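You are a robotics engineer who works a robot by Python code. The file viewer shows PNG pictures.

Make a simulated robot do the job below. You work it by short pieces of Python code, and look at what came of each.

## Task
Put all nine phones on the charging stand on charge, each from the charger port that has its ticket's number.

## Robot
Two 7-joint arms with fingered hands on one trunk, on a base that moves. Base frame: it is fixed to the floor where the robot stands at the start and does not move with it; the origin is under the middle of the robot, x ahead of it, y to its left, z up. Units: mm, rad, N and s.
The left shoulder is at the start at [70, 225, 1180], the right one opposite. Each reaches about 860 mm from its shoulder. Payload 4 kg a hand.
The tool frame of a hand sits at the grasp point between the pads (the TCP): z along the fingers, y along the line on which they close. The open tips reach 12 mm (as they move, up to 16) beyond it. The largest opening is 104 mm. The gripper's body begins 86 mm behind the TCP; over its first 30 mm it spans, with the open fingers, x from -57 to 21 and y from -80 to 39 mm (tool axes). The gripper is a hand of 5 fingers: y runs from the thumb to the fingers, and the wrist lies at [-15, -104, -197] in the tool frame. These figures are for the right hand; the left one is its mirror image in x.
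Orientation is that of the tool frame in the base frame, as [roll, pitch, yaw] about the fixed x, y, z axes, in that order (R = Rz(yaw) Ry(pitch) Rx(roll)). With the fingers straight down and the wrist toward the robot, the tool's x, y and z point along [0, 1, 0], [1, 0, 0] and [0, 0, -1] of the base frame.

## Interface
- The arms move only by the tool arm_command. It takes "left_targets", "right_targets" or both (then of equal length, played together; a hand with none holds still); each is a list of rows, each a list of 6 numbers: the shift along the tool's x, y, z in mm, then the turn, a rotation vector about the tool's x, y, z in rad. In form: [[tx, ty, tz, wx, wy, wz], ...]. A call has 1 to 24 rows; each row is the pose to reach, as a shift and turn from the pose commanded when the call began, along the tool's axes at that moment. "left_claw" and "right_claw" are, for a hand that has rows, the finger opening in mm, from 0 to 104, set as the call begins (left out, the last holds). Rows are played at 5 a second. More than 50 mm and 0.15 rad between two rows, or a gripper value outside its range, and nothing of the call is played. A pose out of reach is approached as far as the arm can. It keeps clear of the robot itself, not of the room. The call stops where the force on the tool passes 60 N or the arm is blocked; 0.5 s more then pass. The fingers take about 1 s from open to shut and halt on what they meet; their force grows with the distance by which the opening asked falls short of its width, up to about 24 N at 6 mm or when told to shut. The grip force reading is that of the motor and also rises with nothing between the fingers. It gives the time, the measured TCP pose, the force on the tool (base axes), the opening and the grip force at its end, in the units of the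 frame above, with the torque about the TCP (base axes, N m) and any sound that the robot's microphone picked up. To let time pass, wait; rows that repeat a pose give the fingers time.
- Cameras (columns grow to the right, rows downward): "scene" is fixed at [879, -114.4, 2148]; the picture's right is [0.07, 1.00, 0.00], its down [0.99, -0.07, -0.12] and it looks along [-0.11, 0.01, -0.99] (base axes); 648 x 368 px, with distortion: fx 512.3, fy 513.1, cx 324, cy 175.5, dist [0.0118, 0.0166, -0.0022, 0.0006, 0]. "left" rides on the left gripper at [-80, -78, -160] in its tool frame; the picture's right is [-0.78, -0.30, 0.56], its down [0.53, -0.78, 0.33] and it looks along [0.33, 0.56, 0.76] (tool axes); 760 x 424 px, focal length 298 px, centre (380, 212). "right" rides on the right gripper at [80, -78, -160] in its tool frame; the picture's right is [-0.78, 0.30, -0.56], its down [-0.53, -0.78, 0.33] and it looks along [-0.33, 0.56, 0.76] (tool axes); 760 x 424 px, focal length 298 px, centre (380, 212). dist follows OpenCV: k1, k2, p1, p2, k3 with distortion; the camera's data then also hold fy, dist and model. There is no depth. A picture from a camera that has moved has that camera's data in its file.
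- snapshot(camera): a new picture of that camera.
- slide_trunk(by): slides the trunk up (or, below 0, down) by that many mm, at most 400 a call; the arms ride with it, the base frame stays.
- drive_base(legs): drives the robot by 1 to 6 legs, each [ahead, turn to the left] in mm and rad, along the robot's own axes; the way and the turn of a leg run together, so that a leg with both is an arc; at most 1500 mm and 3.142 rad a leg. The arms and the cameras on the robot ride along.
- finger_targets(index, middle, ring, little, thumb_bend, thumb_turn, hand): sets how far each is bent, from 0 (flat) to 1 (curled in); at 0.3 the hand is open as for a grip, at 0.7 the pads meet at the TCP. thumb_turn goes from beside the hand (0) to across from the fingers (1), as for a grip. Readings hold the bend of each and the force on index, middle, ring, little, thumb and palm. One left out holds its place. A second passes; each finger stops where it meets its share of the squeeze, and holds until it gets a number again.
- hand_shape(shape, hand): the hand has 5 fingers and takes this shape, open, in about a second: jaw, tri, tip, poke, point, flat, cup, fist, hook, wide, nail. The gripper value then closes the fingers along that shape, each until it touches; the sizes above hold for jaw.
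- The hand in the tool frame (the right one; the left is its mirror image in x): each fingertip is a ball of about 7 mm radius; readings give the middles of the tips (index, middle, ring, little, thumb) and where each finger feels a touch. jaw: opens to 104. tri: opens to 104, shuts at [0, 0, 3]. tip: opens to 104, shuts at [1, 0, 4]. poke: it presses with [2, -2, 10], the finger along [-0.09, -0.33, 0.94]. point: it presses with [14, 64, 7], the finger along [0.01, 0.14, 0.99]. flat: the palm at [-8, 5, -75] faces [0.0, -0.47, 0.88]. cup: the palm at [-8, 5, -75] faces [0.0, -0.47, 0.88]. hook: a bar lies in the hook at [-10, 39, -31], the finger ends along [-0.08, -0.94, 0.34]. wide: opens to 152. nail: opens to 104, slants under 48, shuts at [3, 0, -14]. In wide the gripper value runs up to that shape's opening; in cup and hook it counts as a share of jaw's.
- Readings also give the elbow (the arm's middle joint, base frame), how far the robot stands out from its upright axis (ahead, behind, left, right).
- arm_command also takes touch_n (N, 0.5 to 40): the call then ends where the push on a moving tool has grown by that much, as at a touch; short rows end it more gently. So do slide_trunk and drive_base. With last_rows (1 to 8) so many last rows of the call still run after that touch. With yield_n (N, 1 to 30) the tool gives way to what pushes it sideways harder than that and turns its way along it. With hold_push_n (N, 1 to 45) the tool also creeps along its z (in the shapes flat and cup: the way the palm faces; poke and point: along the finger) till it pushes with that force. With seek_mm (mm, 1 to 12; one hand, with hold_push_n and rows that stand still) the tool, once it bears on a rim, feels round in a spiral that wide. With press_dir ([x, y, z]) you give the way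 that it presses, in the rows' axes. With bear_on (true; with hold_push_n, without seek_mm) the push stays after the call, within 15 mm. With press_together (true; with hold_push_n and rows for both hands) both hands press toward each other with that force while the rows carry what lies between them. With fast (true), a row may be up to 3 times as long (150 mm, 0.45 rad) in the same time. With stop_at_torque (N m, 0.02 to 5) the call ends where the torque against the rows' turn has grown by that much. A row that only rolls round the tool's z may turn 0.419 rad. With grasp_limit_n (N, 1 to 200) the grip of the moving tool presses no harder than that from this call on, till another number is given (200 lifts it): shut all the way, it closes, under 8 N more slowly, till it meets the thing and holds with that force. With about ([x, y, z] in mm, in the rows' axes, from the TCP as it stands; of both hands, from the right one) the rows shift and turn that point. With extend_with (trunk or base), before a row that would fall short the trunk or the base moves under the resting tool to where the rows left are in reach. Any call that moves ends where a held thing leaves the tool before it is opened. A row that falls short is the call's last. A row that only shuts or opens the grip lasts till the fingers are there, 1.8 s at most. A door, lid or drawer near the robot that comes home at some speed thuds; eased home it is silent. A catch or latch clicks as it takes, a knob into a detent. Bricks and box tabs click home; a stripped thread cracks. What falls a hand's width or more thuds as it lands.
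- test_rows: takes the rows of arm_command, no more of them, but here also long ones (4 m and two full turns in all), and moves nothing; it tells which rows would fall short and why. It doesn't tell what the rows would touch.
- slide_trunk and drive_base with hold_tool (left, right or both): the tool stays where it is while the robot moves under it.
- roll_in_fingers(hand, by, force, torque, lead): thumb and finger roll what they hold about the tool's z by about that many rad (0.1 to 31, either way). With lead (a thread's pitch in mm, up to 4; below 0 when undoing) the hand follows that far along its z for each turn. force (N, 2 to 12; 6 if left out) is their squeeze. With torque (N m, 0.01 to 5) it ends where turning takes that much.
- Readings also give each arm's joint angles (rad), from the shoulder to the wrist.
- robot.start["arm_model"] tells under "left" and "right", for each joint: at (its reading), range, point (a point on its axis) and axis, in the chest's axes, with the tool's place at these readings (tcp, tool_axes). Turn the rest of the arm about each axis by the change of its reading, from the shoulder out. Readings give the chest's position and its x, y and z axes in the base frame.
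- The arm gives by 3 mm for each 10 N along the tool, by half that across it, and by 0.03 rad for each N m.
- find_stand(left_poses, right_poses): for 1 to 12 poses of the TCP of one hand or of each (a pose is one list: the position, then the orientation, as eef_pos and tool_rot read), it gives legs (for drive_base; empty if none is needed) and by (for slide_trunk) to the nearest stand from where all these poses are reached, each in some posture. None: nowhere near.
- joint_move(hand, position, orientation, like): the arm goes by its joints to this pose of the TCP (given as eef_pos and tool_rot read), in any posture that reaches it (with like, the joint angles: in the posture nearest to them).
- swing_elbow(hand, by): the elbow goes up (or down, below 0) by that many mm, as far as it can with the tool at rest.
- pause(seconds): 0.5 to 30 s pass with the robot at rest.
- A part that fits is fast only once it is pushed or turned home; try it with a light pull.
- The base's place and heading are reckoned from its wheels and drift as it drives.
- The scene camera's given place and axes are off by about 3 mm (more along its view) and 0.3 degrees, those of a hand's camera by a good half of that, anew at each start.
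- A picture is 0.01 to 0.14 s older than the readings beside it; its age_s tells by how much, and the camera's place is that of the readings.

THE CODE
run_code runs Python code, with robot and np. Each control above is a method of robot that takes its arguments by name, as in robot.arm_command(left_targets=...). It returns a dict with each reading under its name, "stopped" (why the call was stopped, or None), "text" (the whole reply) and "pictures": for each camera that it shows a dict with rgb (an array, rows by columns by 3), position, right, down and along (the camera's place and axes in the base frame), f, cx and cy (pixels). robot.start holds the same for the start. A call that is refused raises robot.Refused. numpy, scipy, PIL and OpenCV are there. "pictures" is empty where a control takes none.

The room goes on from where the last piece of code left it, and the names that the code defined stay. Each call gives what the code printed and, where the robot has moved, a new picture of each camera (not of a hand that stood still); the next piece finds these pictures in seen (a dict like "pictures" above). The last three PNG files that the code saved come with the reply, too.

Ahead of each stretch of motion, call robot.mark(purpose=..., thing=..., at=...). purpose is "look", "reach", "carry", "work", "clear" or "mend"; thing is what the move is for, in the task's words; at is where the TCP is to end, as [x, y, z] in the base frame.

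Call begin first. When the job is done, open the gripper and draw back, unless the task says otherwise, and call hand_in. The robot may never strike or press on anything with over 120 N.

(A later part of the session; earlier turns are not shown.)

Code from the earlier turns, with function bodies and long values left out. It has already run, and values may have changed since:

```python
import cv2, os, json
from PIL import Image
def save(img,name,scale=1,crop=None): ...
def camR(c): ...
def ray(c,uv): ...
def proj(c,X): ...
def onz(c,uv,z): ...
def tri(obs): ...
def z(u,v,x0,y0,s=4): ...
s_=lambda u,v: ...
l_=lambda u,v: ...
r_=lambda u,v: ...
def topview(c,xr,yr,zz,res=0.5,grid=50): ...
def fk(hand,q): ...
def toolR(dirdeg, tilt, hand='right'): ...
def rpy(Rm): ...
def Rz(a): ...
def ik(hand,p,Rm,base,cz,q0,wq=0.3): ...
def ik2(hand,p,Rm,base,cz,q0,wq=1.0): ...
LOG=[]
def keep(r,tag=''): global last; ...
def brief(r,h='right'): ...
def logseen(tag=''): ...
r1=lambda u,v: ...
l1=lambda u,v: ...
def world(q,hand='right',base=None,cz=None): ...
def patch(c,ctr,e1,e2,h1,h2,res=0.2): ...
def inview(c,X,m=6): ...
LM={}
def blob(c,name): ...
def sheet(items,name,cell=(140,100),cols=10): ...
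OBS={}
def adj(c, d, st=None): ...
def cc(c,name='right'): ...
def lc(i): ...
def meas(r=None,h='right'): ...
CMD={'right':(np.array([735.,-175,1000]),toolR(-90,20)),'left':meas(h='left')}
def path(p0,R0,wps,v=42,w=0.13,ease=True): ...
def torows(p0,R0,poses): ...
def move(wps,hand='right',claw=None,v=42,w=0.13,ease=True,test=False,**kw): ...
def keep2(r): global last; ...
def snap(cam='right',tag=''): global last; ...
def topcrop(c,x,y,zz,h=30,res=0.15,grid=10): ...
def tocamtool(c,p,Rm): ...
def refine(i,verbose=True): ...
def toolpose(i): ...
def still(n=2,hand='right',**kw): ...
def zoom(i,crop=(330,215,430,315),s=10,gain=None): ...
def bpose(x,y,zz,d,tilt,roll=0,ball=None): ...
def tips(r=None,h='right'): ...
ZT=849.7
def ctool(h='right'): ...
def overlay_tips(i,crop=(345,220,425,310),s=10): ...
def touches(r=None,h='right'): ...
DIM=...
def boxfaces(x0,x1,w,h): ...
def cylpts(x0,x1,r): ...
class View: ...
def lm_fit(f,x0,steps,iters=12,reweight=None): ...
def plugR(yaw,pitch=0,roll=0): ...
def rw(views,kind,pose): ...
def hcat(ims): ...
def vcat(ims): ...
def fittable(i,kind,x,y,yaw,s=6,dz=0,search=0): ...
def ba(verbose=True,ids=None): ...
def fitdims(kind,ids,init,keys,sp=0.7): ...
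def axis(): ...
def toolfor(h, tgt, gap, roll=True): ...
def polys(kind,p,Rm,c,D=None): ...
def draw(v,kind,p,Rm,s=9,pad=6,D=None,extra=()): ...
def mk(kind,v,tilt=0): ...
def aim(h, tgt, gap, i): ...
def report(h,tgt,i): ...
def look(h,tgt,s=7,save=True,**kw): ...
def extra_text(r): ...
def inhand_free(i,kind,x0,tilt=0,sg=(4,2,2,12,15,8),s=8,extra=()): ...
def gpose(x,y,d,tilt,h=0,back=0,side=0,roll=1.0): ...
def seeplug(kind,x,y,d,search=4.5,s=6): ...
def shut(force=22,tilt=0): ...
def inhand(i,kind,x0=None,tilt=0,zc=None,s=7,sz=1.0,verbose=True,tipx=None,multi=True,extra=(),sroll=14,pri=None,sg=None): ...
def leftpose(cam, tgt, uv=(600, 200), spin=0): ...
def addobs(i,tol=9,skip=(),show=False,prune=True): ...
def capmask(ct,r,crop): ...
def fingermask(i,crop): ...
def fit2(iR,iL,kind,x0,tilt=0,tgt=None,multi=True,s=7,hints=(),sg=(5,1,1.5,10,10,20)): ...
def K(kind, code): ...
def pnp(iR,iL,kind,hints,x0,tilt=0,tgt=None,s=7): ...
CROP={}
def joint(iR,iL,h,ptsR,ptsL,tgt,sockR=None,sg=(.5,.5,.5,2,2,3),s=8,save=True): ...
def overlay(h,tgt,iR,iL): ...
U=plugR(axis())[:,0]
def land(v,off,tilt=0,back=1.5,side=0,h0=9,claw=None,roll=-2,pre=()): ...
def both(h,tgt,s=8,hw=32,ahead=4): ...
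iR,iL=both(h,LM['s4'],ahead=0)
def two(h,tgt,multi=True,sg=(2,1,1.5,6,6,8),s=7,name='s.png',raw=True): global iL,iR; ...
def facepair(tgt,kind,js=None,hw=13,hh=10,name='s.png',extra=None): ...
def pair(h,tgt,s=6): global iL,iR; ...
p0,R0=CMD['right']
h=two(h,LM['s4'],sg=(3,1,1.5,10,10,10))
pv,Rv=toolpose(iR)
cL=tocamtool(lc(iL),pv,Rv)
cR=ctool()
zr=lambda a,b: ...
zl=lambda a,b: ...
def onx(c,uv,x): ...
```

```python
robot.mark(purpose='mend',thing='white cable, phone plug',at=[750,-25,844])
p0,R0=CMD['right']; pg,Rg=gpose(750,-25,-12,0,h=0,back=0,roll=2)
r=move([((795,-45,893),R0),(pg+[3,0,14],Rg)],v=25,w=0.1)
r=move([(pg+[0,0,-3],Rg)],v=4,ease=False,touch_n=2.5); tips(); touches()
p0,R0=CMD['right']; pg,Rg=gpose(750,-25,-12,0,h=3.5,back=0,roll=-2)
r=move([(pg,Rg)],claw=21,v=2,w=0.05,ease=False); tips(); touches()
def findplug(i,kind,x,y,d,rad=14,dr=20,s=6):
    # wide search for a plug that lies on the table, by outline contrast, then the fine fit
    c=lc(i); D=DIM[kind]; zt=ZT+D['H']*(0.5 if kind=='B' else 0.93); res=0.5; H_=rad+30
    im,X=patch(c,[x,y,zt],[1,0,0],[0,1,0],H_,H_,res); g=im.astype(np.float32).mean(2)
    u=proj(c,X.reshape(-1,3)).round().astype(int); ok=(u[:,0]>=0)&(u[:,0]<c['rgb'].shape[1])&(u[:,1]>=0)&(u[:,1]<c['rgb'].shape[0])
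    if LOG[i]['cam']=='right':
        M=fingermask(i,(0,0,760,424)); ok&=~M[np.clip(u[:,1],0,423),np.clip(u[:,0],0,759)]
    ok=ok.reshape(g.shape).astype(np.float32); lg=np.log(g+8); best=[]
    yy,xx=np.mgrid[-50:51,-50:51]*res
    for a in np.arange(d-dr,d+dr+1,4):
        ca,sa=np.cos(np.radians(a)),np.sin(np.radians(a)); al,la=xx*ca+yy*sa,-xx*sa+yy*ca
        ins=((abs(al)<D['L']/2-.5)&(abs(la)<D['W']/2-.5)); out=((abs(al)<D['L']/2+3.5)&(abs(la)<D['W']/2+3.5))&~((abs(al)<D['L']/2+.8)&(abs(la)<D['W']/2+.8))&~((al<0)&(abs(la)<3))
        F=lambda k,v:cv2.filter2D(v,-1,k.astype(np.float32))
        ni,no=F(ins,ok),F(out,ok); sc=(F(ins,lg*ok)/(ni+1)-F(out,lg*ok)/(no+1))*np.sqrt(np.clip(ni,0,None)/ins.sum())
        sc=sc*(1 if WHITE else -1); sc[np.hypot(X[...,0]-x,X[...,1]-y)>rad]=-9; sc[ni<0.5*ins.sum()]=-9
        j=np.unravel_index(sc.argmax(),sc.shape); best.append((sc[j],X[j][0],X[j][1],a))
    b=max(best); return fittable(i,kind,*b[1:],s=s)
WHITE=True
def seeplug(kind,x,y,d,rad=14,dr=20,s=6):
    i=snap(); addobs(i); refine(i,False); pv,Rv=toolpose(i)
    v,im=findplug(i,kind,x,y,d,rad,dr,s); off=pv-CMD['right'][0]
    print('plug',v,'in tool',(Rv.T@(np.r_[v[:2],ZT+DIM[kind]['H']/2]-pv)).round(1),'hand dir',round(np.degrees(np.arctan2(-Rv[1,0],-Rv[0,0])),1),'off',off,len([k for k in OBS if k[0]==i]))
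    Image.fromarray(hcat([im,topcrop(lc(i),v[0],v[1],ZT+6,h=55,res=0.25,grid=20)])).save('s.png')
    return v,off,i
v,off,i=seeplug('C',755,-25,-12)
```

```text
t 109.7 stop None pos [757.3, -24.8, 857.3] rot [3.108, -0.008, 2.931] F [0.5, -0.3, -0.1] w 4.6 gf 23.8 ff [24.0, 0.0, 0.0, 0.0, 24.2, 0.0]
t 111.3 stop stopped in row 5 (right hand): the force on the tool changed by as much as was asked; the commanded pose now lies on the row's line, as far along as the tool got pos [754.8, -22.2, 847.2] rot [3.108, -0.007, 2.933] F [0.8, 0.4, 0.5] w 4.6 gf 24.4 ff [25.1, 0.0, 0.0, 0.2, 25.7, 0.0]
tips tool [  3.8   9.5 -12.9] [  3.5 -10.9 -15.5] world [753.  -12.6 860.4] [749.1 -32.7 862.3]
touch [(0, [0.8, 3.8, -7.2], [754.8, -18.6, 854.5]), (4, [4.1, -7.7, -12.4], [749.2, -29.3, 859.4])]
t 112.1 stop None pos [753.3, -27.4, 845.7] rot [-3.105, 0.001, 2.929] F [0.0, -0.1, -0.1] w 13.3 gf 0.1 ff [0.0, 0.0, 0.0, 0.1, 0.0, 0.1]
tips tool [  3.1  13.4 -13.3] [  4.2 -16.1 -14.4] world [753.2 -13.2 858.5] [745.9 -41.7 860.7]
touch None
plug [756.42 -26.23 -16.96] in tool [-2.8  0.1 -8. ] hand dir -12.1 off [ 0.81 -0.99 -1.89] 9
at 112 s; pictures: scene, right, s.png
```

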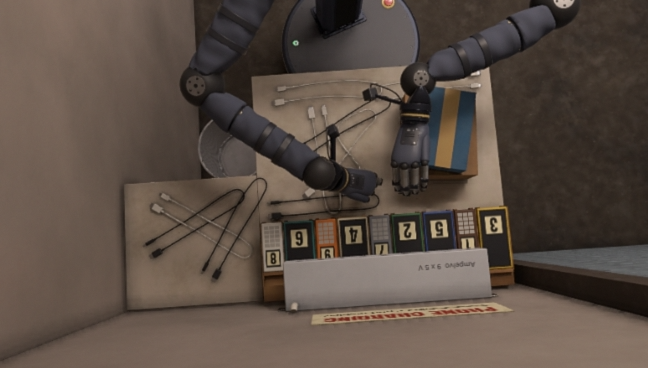

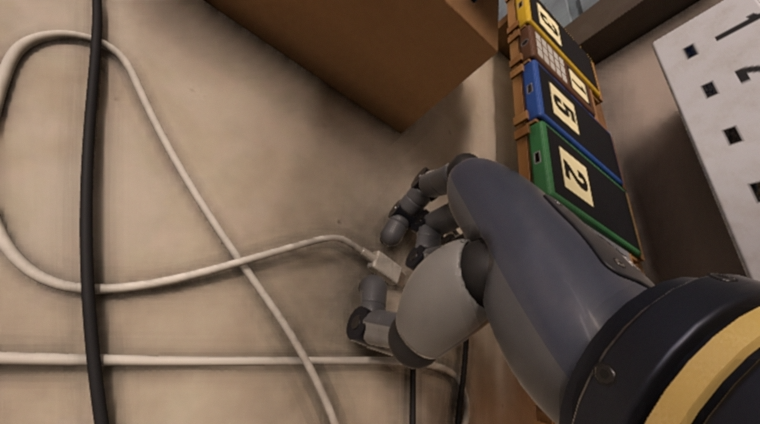

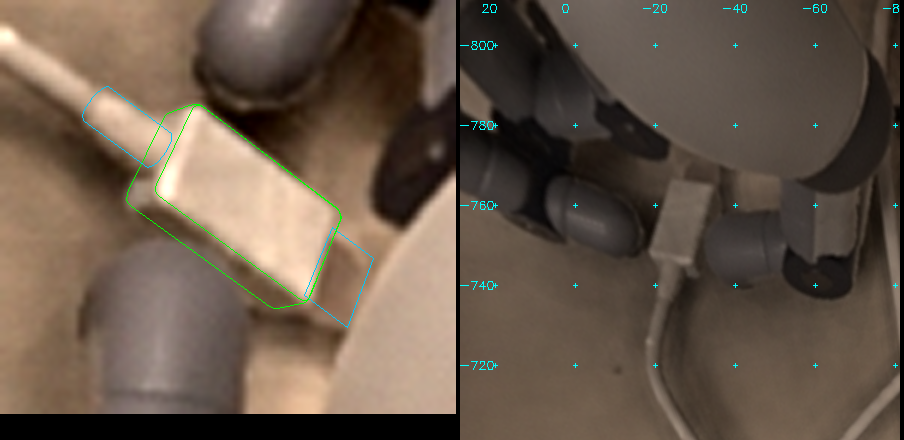

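```python
v,off,i=seeplug('C',*v,rad=6,dr=8)
NAIL=np.array([3.6,-0.8,-6.4])
pg,Rg=gpose(v[0],v[1],v[2],0,back=5.0,roll=0.5); pg[:2]-=off[:2]
r=move([(pg+[0,0,2],Rg),(pg+[0,0,-4],Rg)],v=3,w=0.05,ease=False,touch_n=2.5); tips(); touches()
v,off,i=seeplug('C',*v,rad=6,dr=8)
```

```text
plug [759.38 -26.98 -12.77] in tool [-6.  -0.2 -7.7] hand dir -12.1 off [ 0.69 -0.73 -1.62] 9
t 114.0 stop stopped in row 4 (right hand): the force on the tool changed by as much as was asked; the commanded pose now lies on the row's line, as far along as the tool got pos [757.1, -27.9, 842.4] rot [3.136, 0.002, 2.916] F [0.1, 0.0, 1.1] w 20.7 gf 0.2 ff [0.5, 0.0, 0.0, 0.0, 0.2, 0.0]
tips tool [  1.7  17.7 -14.1] [  3.  -18.4 -15.2] world [759.4 -10.3 856.6] [750.  -45.2 857.5]
touch [(0, [5.6, 13.9, -6.9], [754.7, -13.1, 849.4])]
plug [759.84 -27.08 -12.96] in tool [ -2.3  -0.2 -10.3] hand dir -13.0 off [0.61 1.62 0.14] 9
at 114 s; pictures: scene, right, s.png
```

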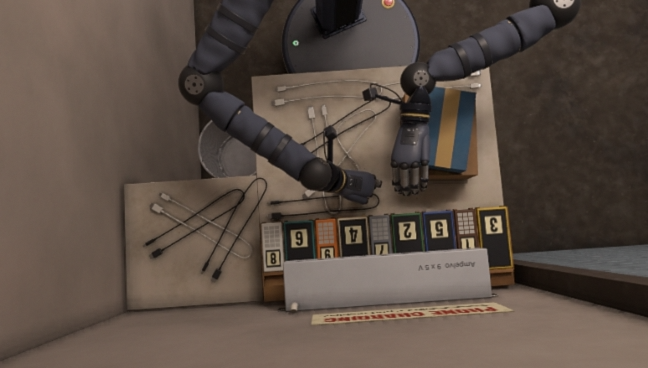

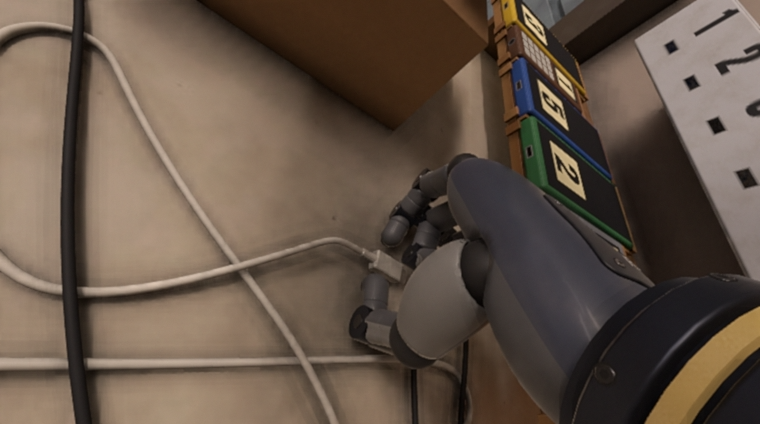

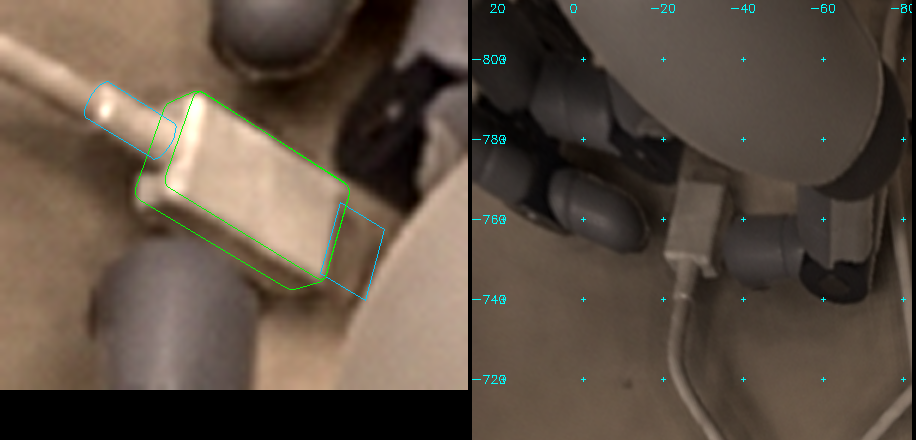

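```python
def shut(force=24,push=3):
    dn=(CMD['right'][1].T@[0,0,-1.]).round(4).tolist()
    r=still(2,hold_push_n=push,press_dir=dn)
    r=still(2,hold_push_n=push,press_dir=dn,right_claw=0,grasp_limit_n=5); tips(); touches(); ia=snap()
    r=still(2,hold_push_n=push,press_dir=dn,right_claw=0,grasp_limit_n=force); tips(); touches(); ib=snap()
    robot.mark(purpose='carry',thing=THING,at=DEST)
    p0,R0=CMD['right']; r=move([(p0+[0,0,24],R0)],v=8,ease=False); tips(); touches(); ic=snap()
    Image.fromarray(hcat([zoom(j,(345,225,430,305),6) for j in (ia,ib,ic)])).save('s.png'); return ic
THING='white cable, phone plug'; DEST=[815,-50,899]
ic=shut()
hb=inhand(ic,'C',x0=[-2,-1,-10.5,-2,0,-20],s=7); Image.fromarray(hb['im']).save('l.png')
```

```text
t 114.8 stop None pos [756.9, -26.0, 842.6] rot [3.134, 0.002, 2.916] F [-0.5, -0.7, 2.8] w 21.3 gf 0.0 ff [2.1, 0.0, 0.0, 0.1, 0.2, 0.0]
t 115.7 stop None pos [758.0, -24.6, 842.5] rot [3.131, 0.004, 2.914] F [0.4, 1.0, 3.7] w 9.4 gf 4.8 ff [3.8, 0.1, 0.0, 0.0, 1.6, 0.1]
tips tool [  2.8  10.5 -14. ] [  1.9 -14.6 -14.6] world [757.6 -13.9 856.6] [752.8 -38.5 856.9]
touch [(0, [5.3, 10.2, -9.4], [755.1, -13.6, 852.0]), (4, [3.0, -9.9, -11.7], [752.8, -33.7, 854.1])]
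t 116.6 stop None pos [758.5, -27.7, 842.8] rot [3.132, 0.004, 2.912] F [0.7, 0.2, 3.8] w 7.6 gf 24.1 ff [23.9, 0.0, 0.1, 0.0, 20.0, 0.0]
tips tool [  4.2   9.6 -14.3] [  3.4 -10.9 -16.5] world [756.5 -17.5 857.2] [752.6 -37.7 859.2]
touch [(0, [2.6, 6.2, -13.0], [757.3, -21.2, 855.8]), (4, [3.2, -6.1, -15.9], [753.9, -33.0, 858.6])]
t 117.9 stop None pos [756.5, -27.1, 866.2] rot [3.133, 0.003, 2.913] F [-0.6, -0.5, 0.3] w 6.4 gf 24.0 ff [20.0, 0.1, 0.0, 0.0, 20.0, 0.0]
tips tool [  3.6  10.4 -13.7] [  1.9 -10.8 -16.9] world [755.3 -16.3 880. ] [752.1 -37.3 883. ]
touch [(0, [1.4, 5.7, -12.9], [756.4, -21.3, 879.1]), (4, [3.5, -5.6, -16.3], [751.7, -31.9, 882.4])]
inhand 76 [ -2.58   0.56 -10.15   2.76  -4.96 -12.  ] prior [  2.75   0.2  -10.1 ] tip [-19.24   1.36  -8.7 ] cost 362
at 118 s; pictures: scene, right, s.png, l.png
```

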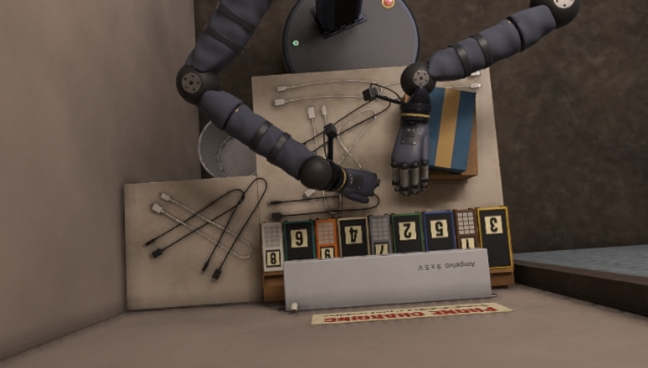

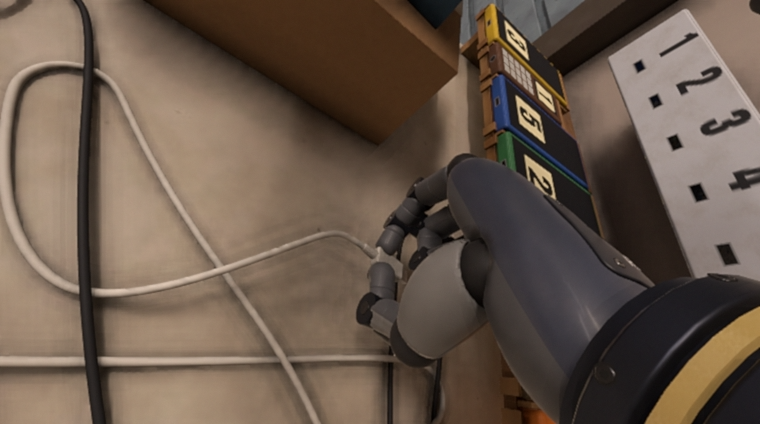

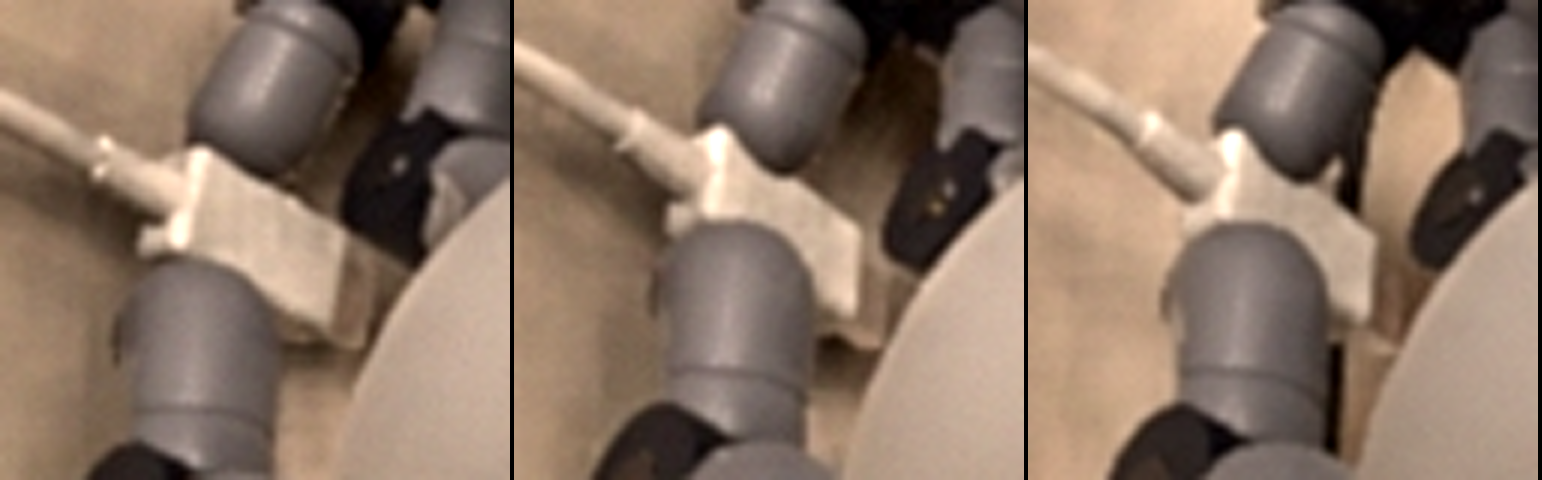

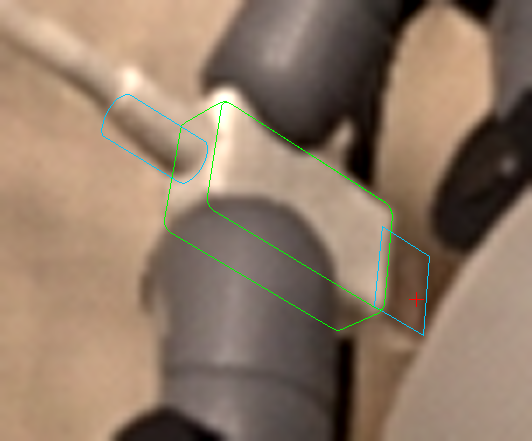

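```python
h=mk('C',[-2,-0.3,-12.5,-1,-6,-13]); pt,Rt=toolfor(h,LM['s4'],8)
r=move([((783,-42,895),Rt),(pt+[0,0.5,1.8],Rt)],v=25,w=0.1); tips(); touches()
h=two(h,LM['s4'],sg=(3,1,1.5,10,10,10))
```

```text
t 119.5 stop None pos [817.5, -47.2, 892.6] rot [2.914, 0.103, 3.136] F [0.2, 1.0, -1.0] w 6.4 gf 24.1 ff [20.1, 0.1, 0.0, 0.0, 20.1, 0.1]
tips tool [  3.8  10.  -14. ] [  2.5 -11.2 -17.3] world [812.1 -40.6 908. ] [813.5 -62.  906.6]
touch [(0, [2.0, 5.5, -13.1], [814.1, -44.8, 906.3]), (4, [3.4, -6.4, -15.8], [812.6, -57.0, 906.1])]
fit2 [ -1.52  -1.7  -12.43  -0.84  -4.79 -15.27] tip [-18.2   -1.94 -11.03] cost 705
tip vs socket (in,left,up) [-9.   2.5 -1.8] roll,pitch-up,yaw [-2.   1.2  0.2]
['p1', 'p2', 'p3', 's9', 't3'] 13
at 119 s; pictures: scene, right, s.png
```

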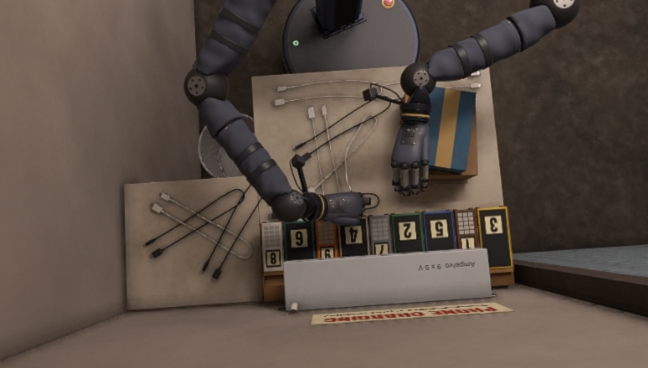

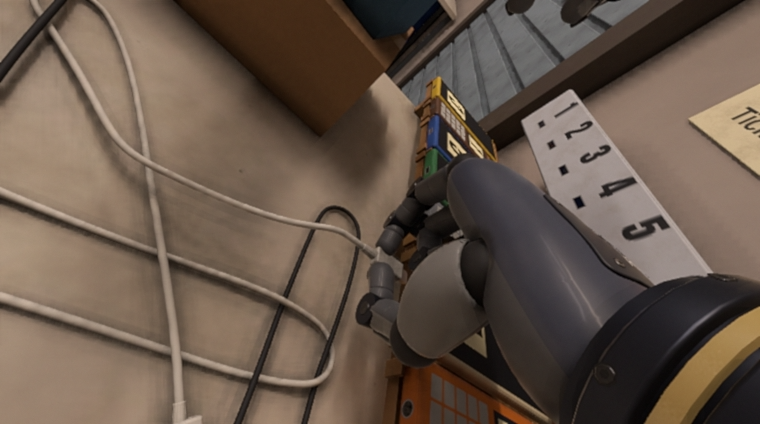

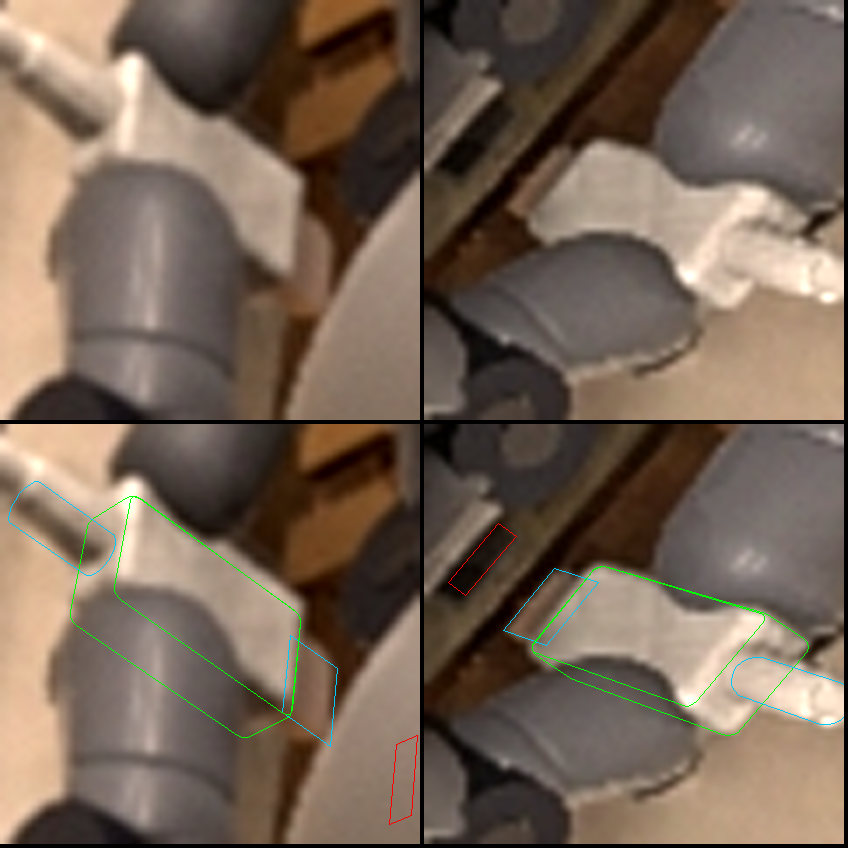

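```python
import inspect
iS=snap('scene'); iR=snap(); iL=snap('left')
Image.fromarray(LOG[iS]['c']['rgb']).resize((1296,736),Image.LANCZOS).save('a.png')
Image.fromarray(LOG[iR]['c']['rgb']).resize((1520,848),Image.LANCZOS).save('b.png')
Image.fromarray(LOG[iL]['c']['rgb']).resize((1520,848),Image.LANCZOS).save('c.png')
```

```text
at 119 s; pictures: a.png, b.png, c.png
```

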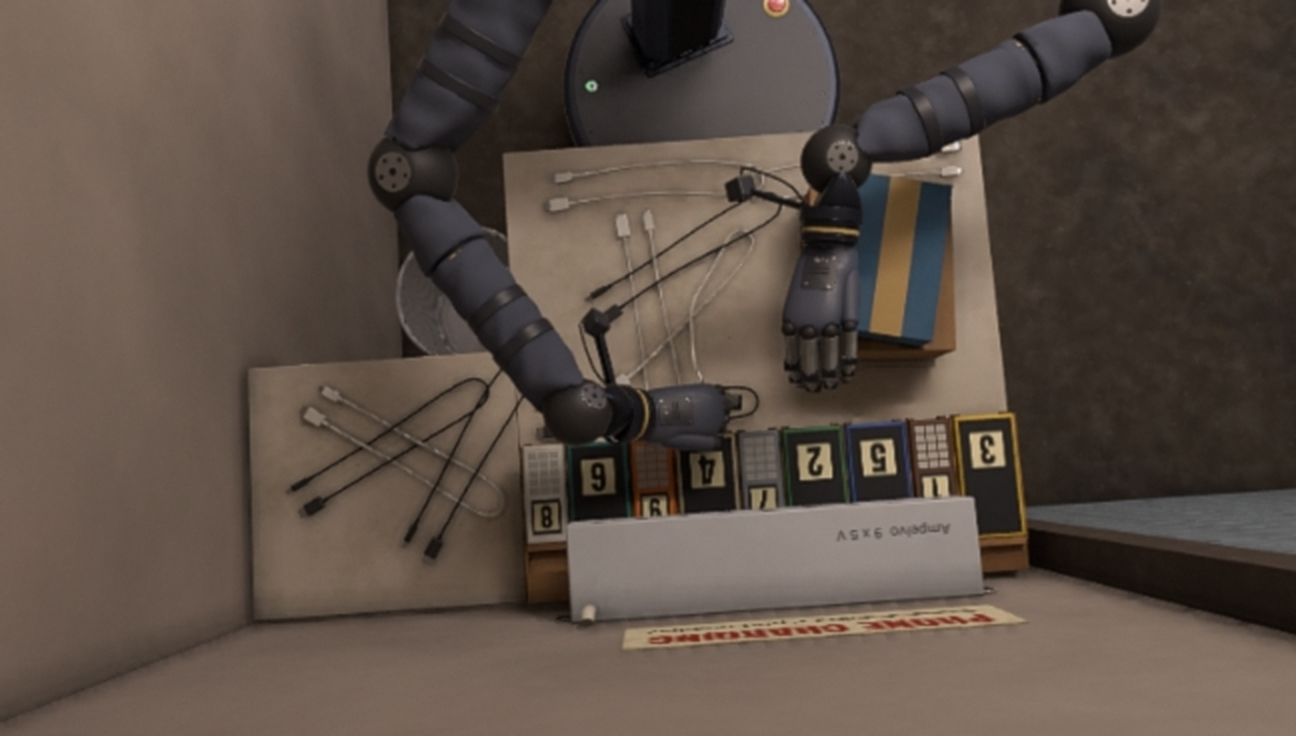

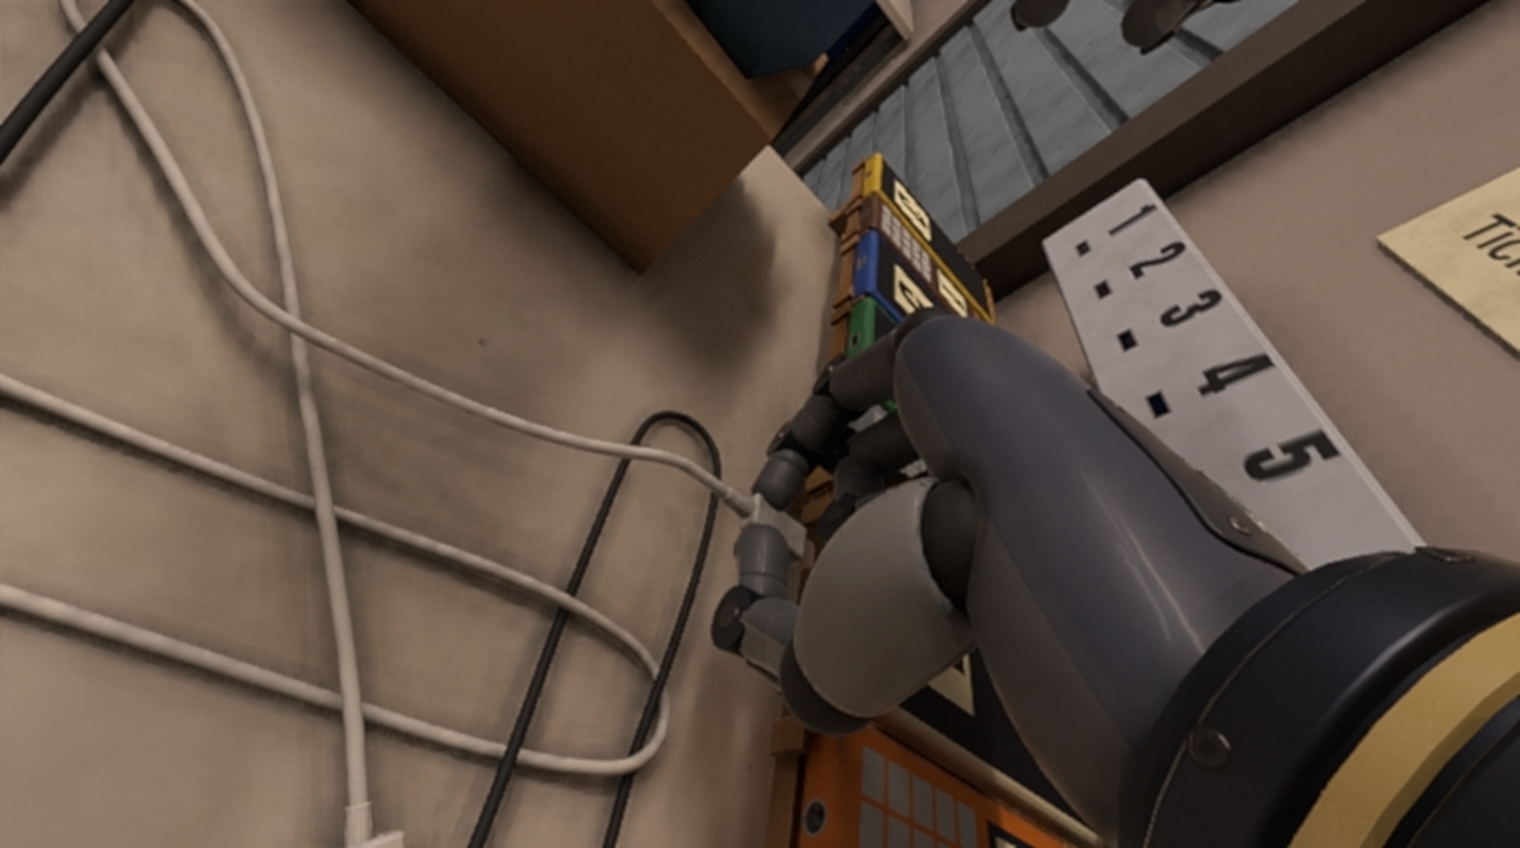

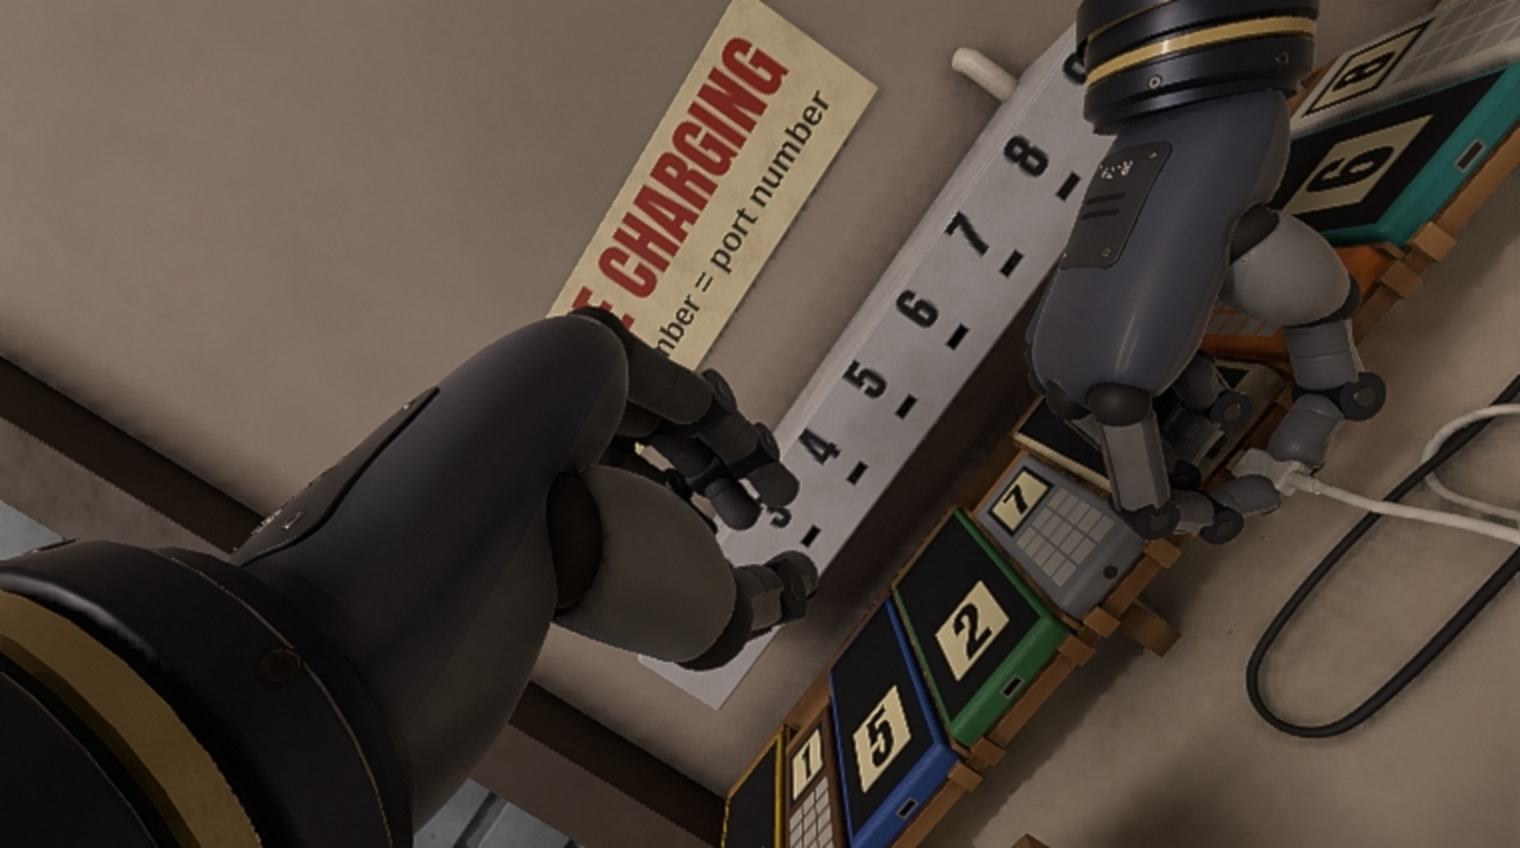

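```python
h=two(h,LM['s4'],multi=False)
p_,R_=aim(h,LM['s4'],2.0,iR)
robot.mark(purpose='carry',thing="white cable's USB-C plug to phone 4",at=p_.round(0).tolist())
r=move([(p_,R_)],v=5,w=0.06,touch_n=2.5); tips(); touches()
h=two(h,LM['s4'],multi=False)
facepair(LM['s4'],'C',name='f.png')
```

```text
fit2 [ -1.54  -1.69 -12.46  -0.84  -4.64 -16.13] tip [-18.22  -1.94 -11.11] cost 789
tip vs socket (in,left,up) [-9.   2.5 -1.8] roll,pitch-up,yaw [-2.9  1.4  0.2]
['p1', 'p2', 'p3', 's9', 't3'] 13
t 120.5 stop None pos [824.3, -49.0, 895.8] rot [2.864, 0.077, 3.122] F [-0.1, 0.2, 0.3] w 6.8 gf 24.3 ff [20.8, 0.0, 0.1, 0.0, 20.8, 0.0]
tips tool [  4.6   9.5 -14.5] [  1.8 -11.4 -17.2] world [818.5 -43.7 911.9] [821.2 -64.6 909. ]
touch [(0, [1.7, 5.1, -12.8], [821.6, -47.5, 909.3]), (4, [2.4, -6.6, -15.7], [820.7, -59.6, 908.9])]
fit2 [ -1.05  -1.62 -12.64  -0.01  -5.57 -17.44] tip [-17.71  -1.62 -11.02] cost 579
tip vs socket (in,left,up) [-2.6 -0.7  1.5] roll,pitch-up,yaw [-1.5 -1.   0.6]
['p1', 'p2', 'p3', 's9', 't3'] 13
at 121 s; pictures: scene, right, s.png, f.png
```

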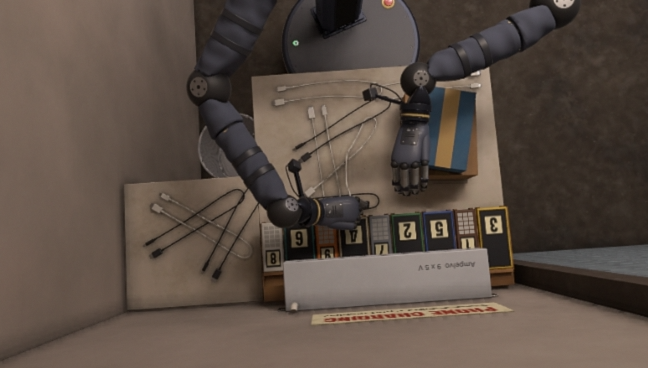

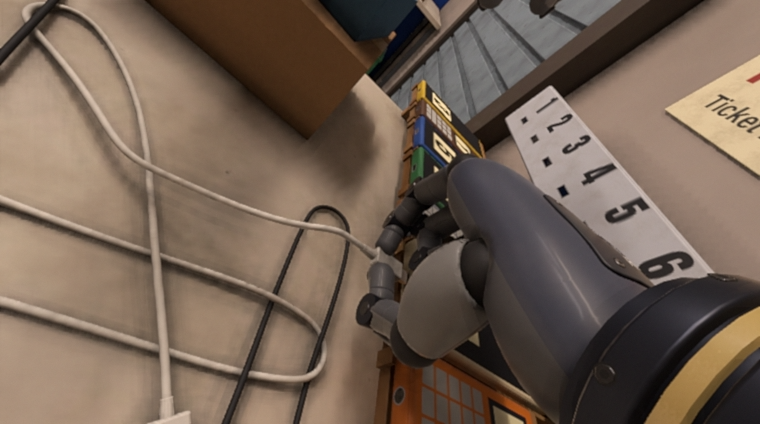

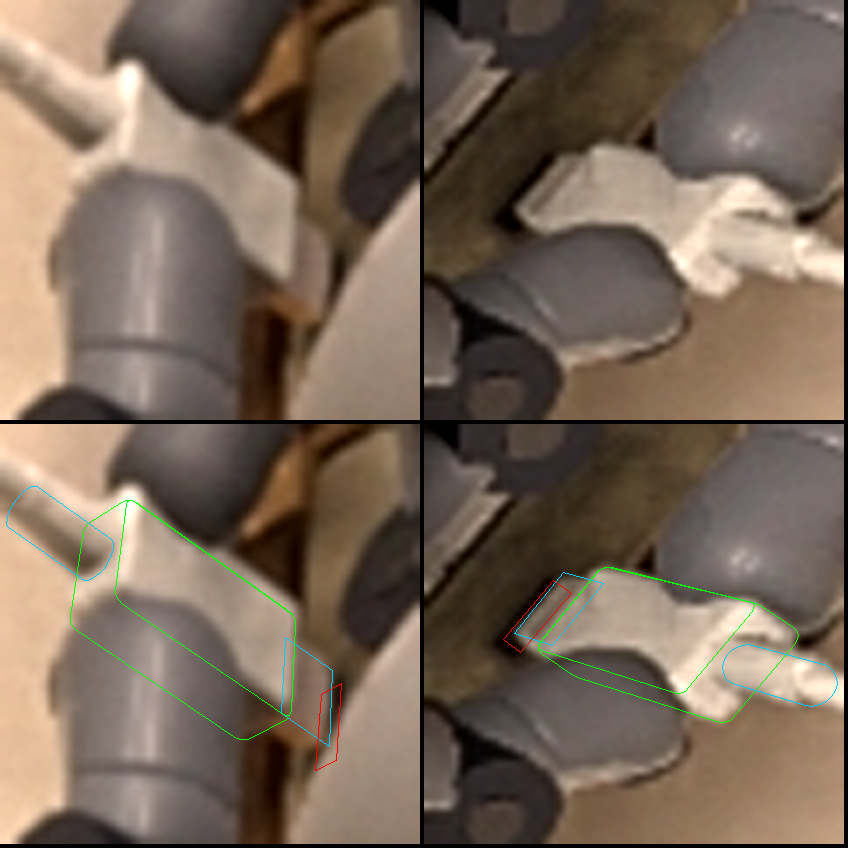

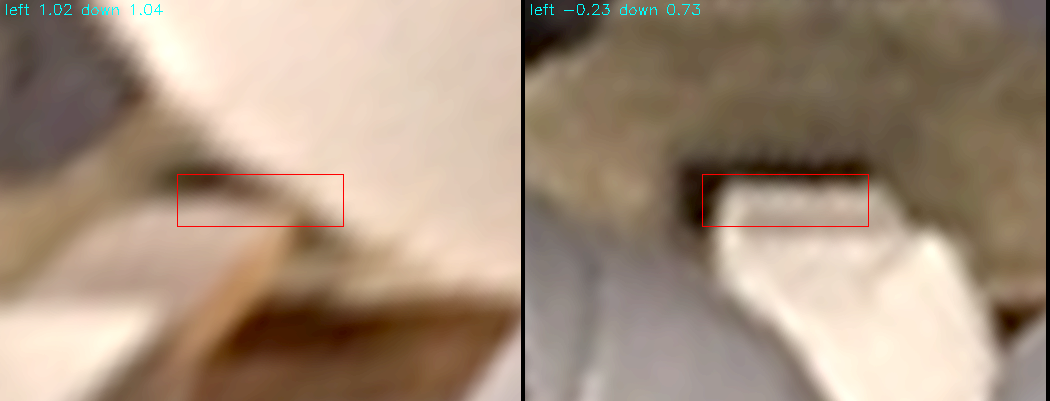

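```python
print(U)
Lf=np.cross([0,0,1.],U); UP=np.array([0,0,1.])
p0,R0=CMD['right']
robot.mark(purpose='work',thing="white cable's USB-C plug into phone 4",at=(p0+9*U).round(0).tolist())
r=move([(p0+0.7*Lf-1.1*UP+1.0*U,R0),(p0+0.7*Lf-1.1*UP+2.2*U,R0)],v=1.2,ease=False,touch_n=1.5); tips(); touches()
pair(h,LM['s4'])
```

```text
[ 1.   -0.01 -0.  ]
t 121.4 stop None pos [825.9, -49.8, 895.9] rot [2.864, 0.077, 3.122] F [-0.5, 0.1, 0.7] w 6.7 gf 24.5 ff [20.6, 0.0, 0.0, 0.0, 20.6, 0.0]
tips tool [  4.6   9.5 -14.5] [  2.  -12.4 -16.6] world [820.1 -44.5 912. ] [822.6 -66.2 908.3]
touch [(0, [2.1, 5.0, -11.8], [822.9, -48.2, 908.4]), (4, [1.8, -6.8, -14.6], [823.0, -60.3, 907.9])]
tool [825.55 -47.88 894.72] cmd [826.84 -50.83 897.47]
tip vs socket (in,left,up) [-1.   0.5 -0.4] roll,pitch-up,yaw [-1.5 -0.9  0.7]
at 121 s; pictures: scene, s.png
```

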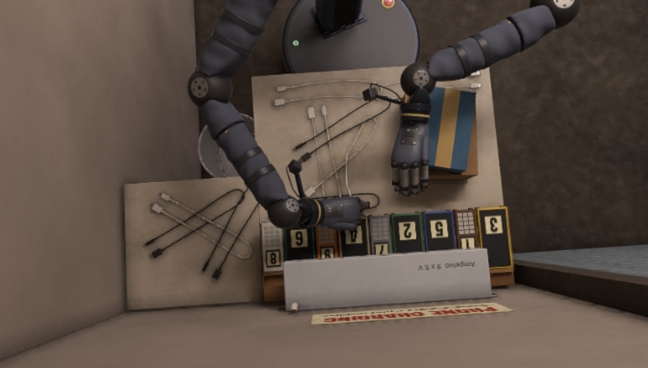

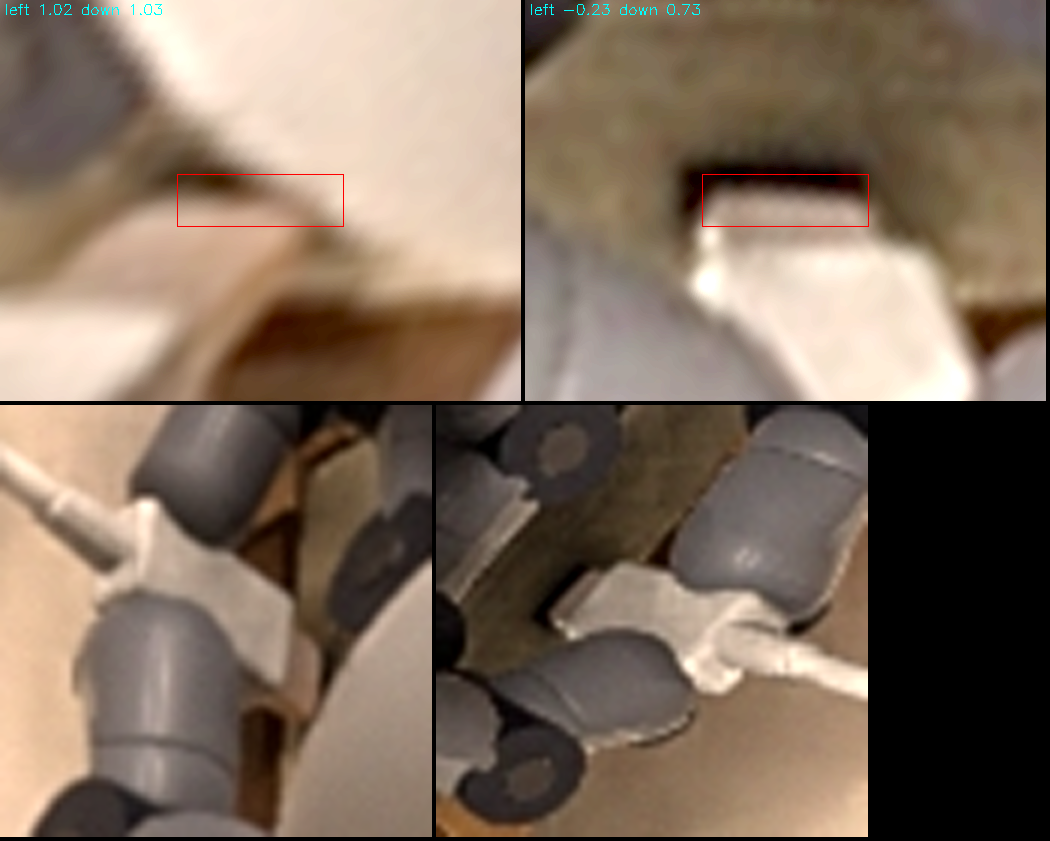

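```python
p0,R0=CMD['right']
r=move([(p0+9*U,R0)],v=1.0,ease=False,touch_n=6); tips(); touches(); print(extra_text(r))
pair(h,LM['s4'])
```

```text
t 123.5 stop stopped in row 8 (right hand): the force on the tool changed by as much as was asked; the commanded pose now lies on the row's line, as far along as the tool got pos [829.2, -49.4, 895.0] rot [2.864, 0.078, 3.122] F [-1.5, -0.2, -0.3] w 6.8 gf 24.1 ff [20.9, 0.0, 0.0, 0.0, 20.7, 0.0]
tips tool [  4.6   9.5 -14.5] [  2.7 -12.3 -16. ] world [823.4 -44.1 911.1] [825.3 -65.5 906.8]
touch [(0, [2.4, 4.0, -12.1], [825.8, -48.8, 907.5]), (4, [2.9, -6.8, -15.5], [825.1, -60.1, 907.8])]
["stopped in row 8 (right hand): the force on the tool changed by as much as was asked; the commanded pose now lies on the row's line, as far along as the tool got"]
tool [828.56 -47.66 894.53] cmd [829.2 -49.4 895. ]
tip vs socket (in,left,up) [ 2.   0.8 -0.6] roll,pitch-up,yaw [-1.5 -0.8  0.7]
at 124 s; pictures: scene, s.png
```

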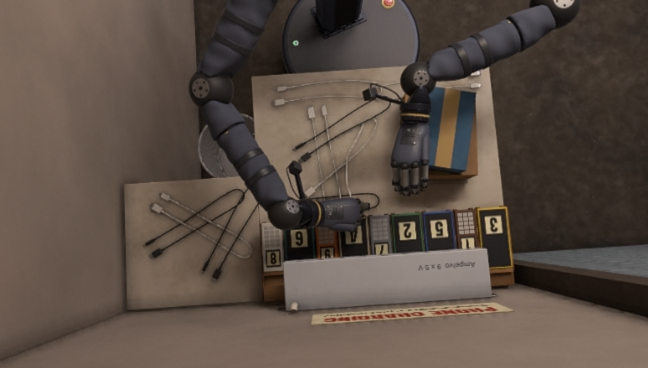

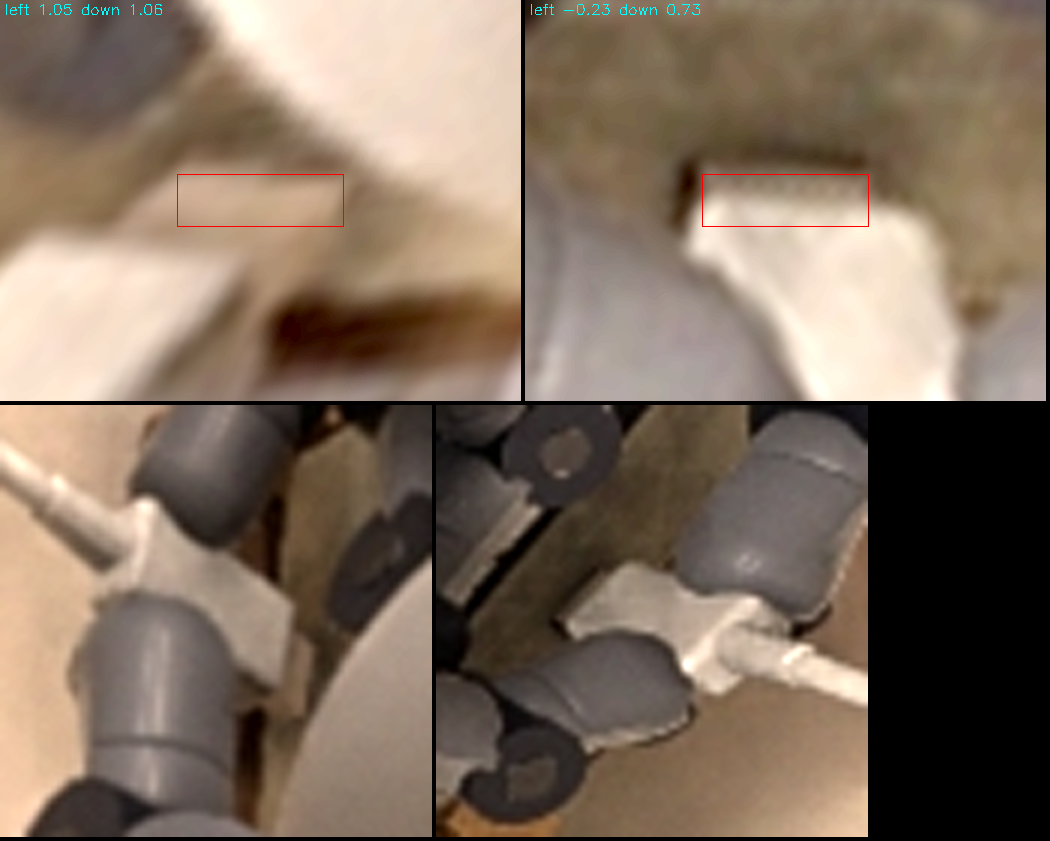

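```python
ims=[]
for k in range(4):
    p0,R0=CMD['right']
    r=move([(p0+(2.0 if k==0 else 1.2)*U,R0)],v=2,ease=False); tips(); print(extra_text(r))
    a=snap(); b=snap('left')
    ims.append(vcat([zoom(a,(355,230,425,300),6),zoom(b,CROP[iL][:4],6)]))
    if r['right_force'][0]<-13: break
Image.fromarray(hcat(ims)).save('t.png')
pair(h,LM['s4'])
```

```text
t 124.2 stop None pos [829.7, -49.2, 894.9] rot [2.864, 0.077, 3.124] F [-6.3, 0.7, -0.3] w 6.8 gf 23.7 ff [21.5, 0.0, 0.0, 0.0, 20.8, 0.0]
tips tool [  4.6   9.5 -14.5] [  2.7 -12.3 -16. ] world [823.9 -43.9 911. ] [825.8 -65.3 906.7]
[]
t 124.4 stop None pos [829.9, -47.7, 896.0] rot [2.864, 0.077, 3.124] F [-6.9, 0.9, 0.3] w 6.8 gf 24.3 ff [21.6, 0.0, 0.0, 0.0, 20.9, 0.0]
tips tool [  4.6   9.5 -14.5] [  2.7 -12.3 -16. ] world [824.1 -42.4 912.1] [826.  -63.8 907.8]
[]
t 124.9 stop None pos [830.6, -47.8, 896.5] rot [2.864, 0.074, 3.126] F [-8.6, 0.9, 0.5] w 7.0 gf 23.6 ff [21.5, 0.0, 0.0, 0.0, 20.9, 0.1]
tips tool [  4.6   9.5 -14.5] [  2.7 -12.3 -16. ] world [824.9 -42.5 912.7] [826.8 -64.  908.3]
[]
t 125.3 stop None pos [831.0, -47.5, 896.5] rot [2.866, 0.074, 3.127] F [-8.5, 0.3, -1.3] w 7.1 gf 23.7 ff [21.2, 0.0, 0.0, 0.0, 21.3, 0.1]
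tips tool [  4.6   9.5 -14.5] [  4.5 -12.4 -15.3] world [825.3 -42.2 912.7] [825.4 -63.5 907.5]
[]
tool [830.35 -46.61 895.26] cmd [834.8  -49.43 895.  ]
tip vs socket (in,left,up) [3.8 1.9 0.1] roll,pitch-up,yaw [-1.5 -0.9  0.8]
at 125 s; pictures: scene, t.png, s.png
```

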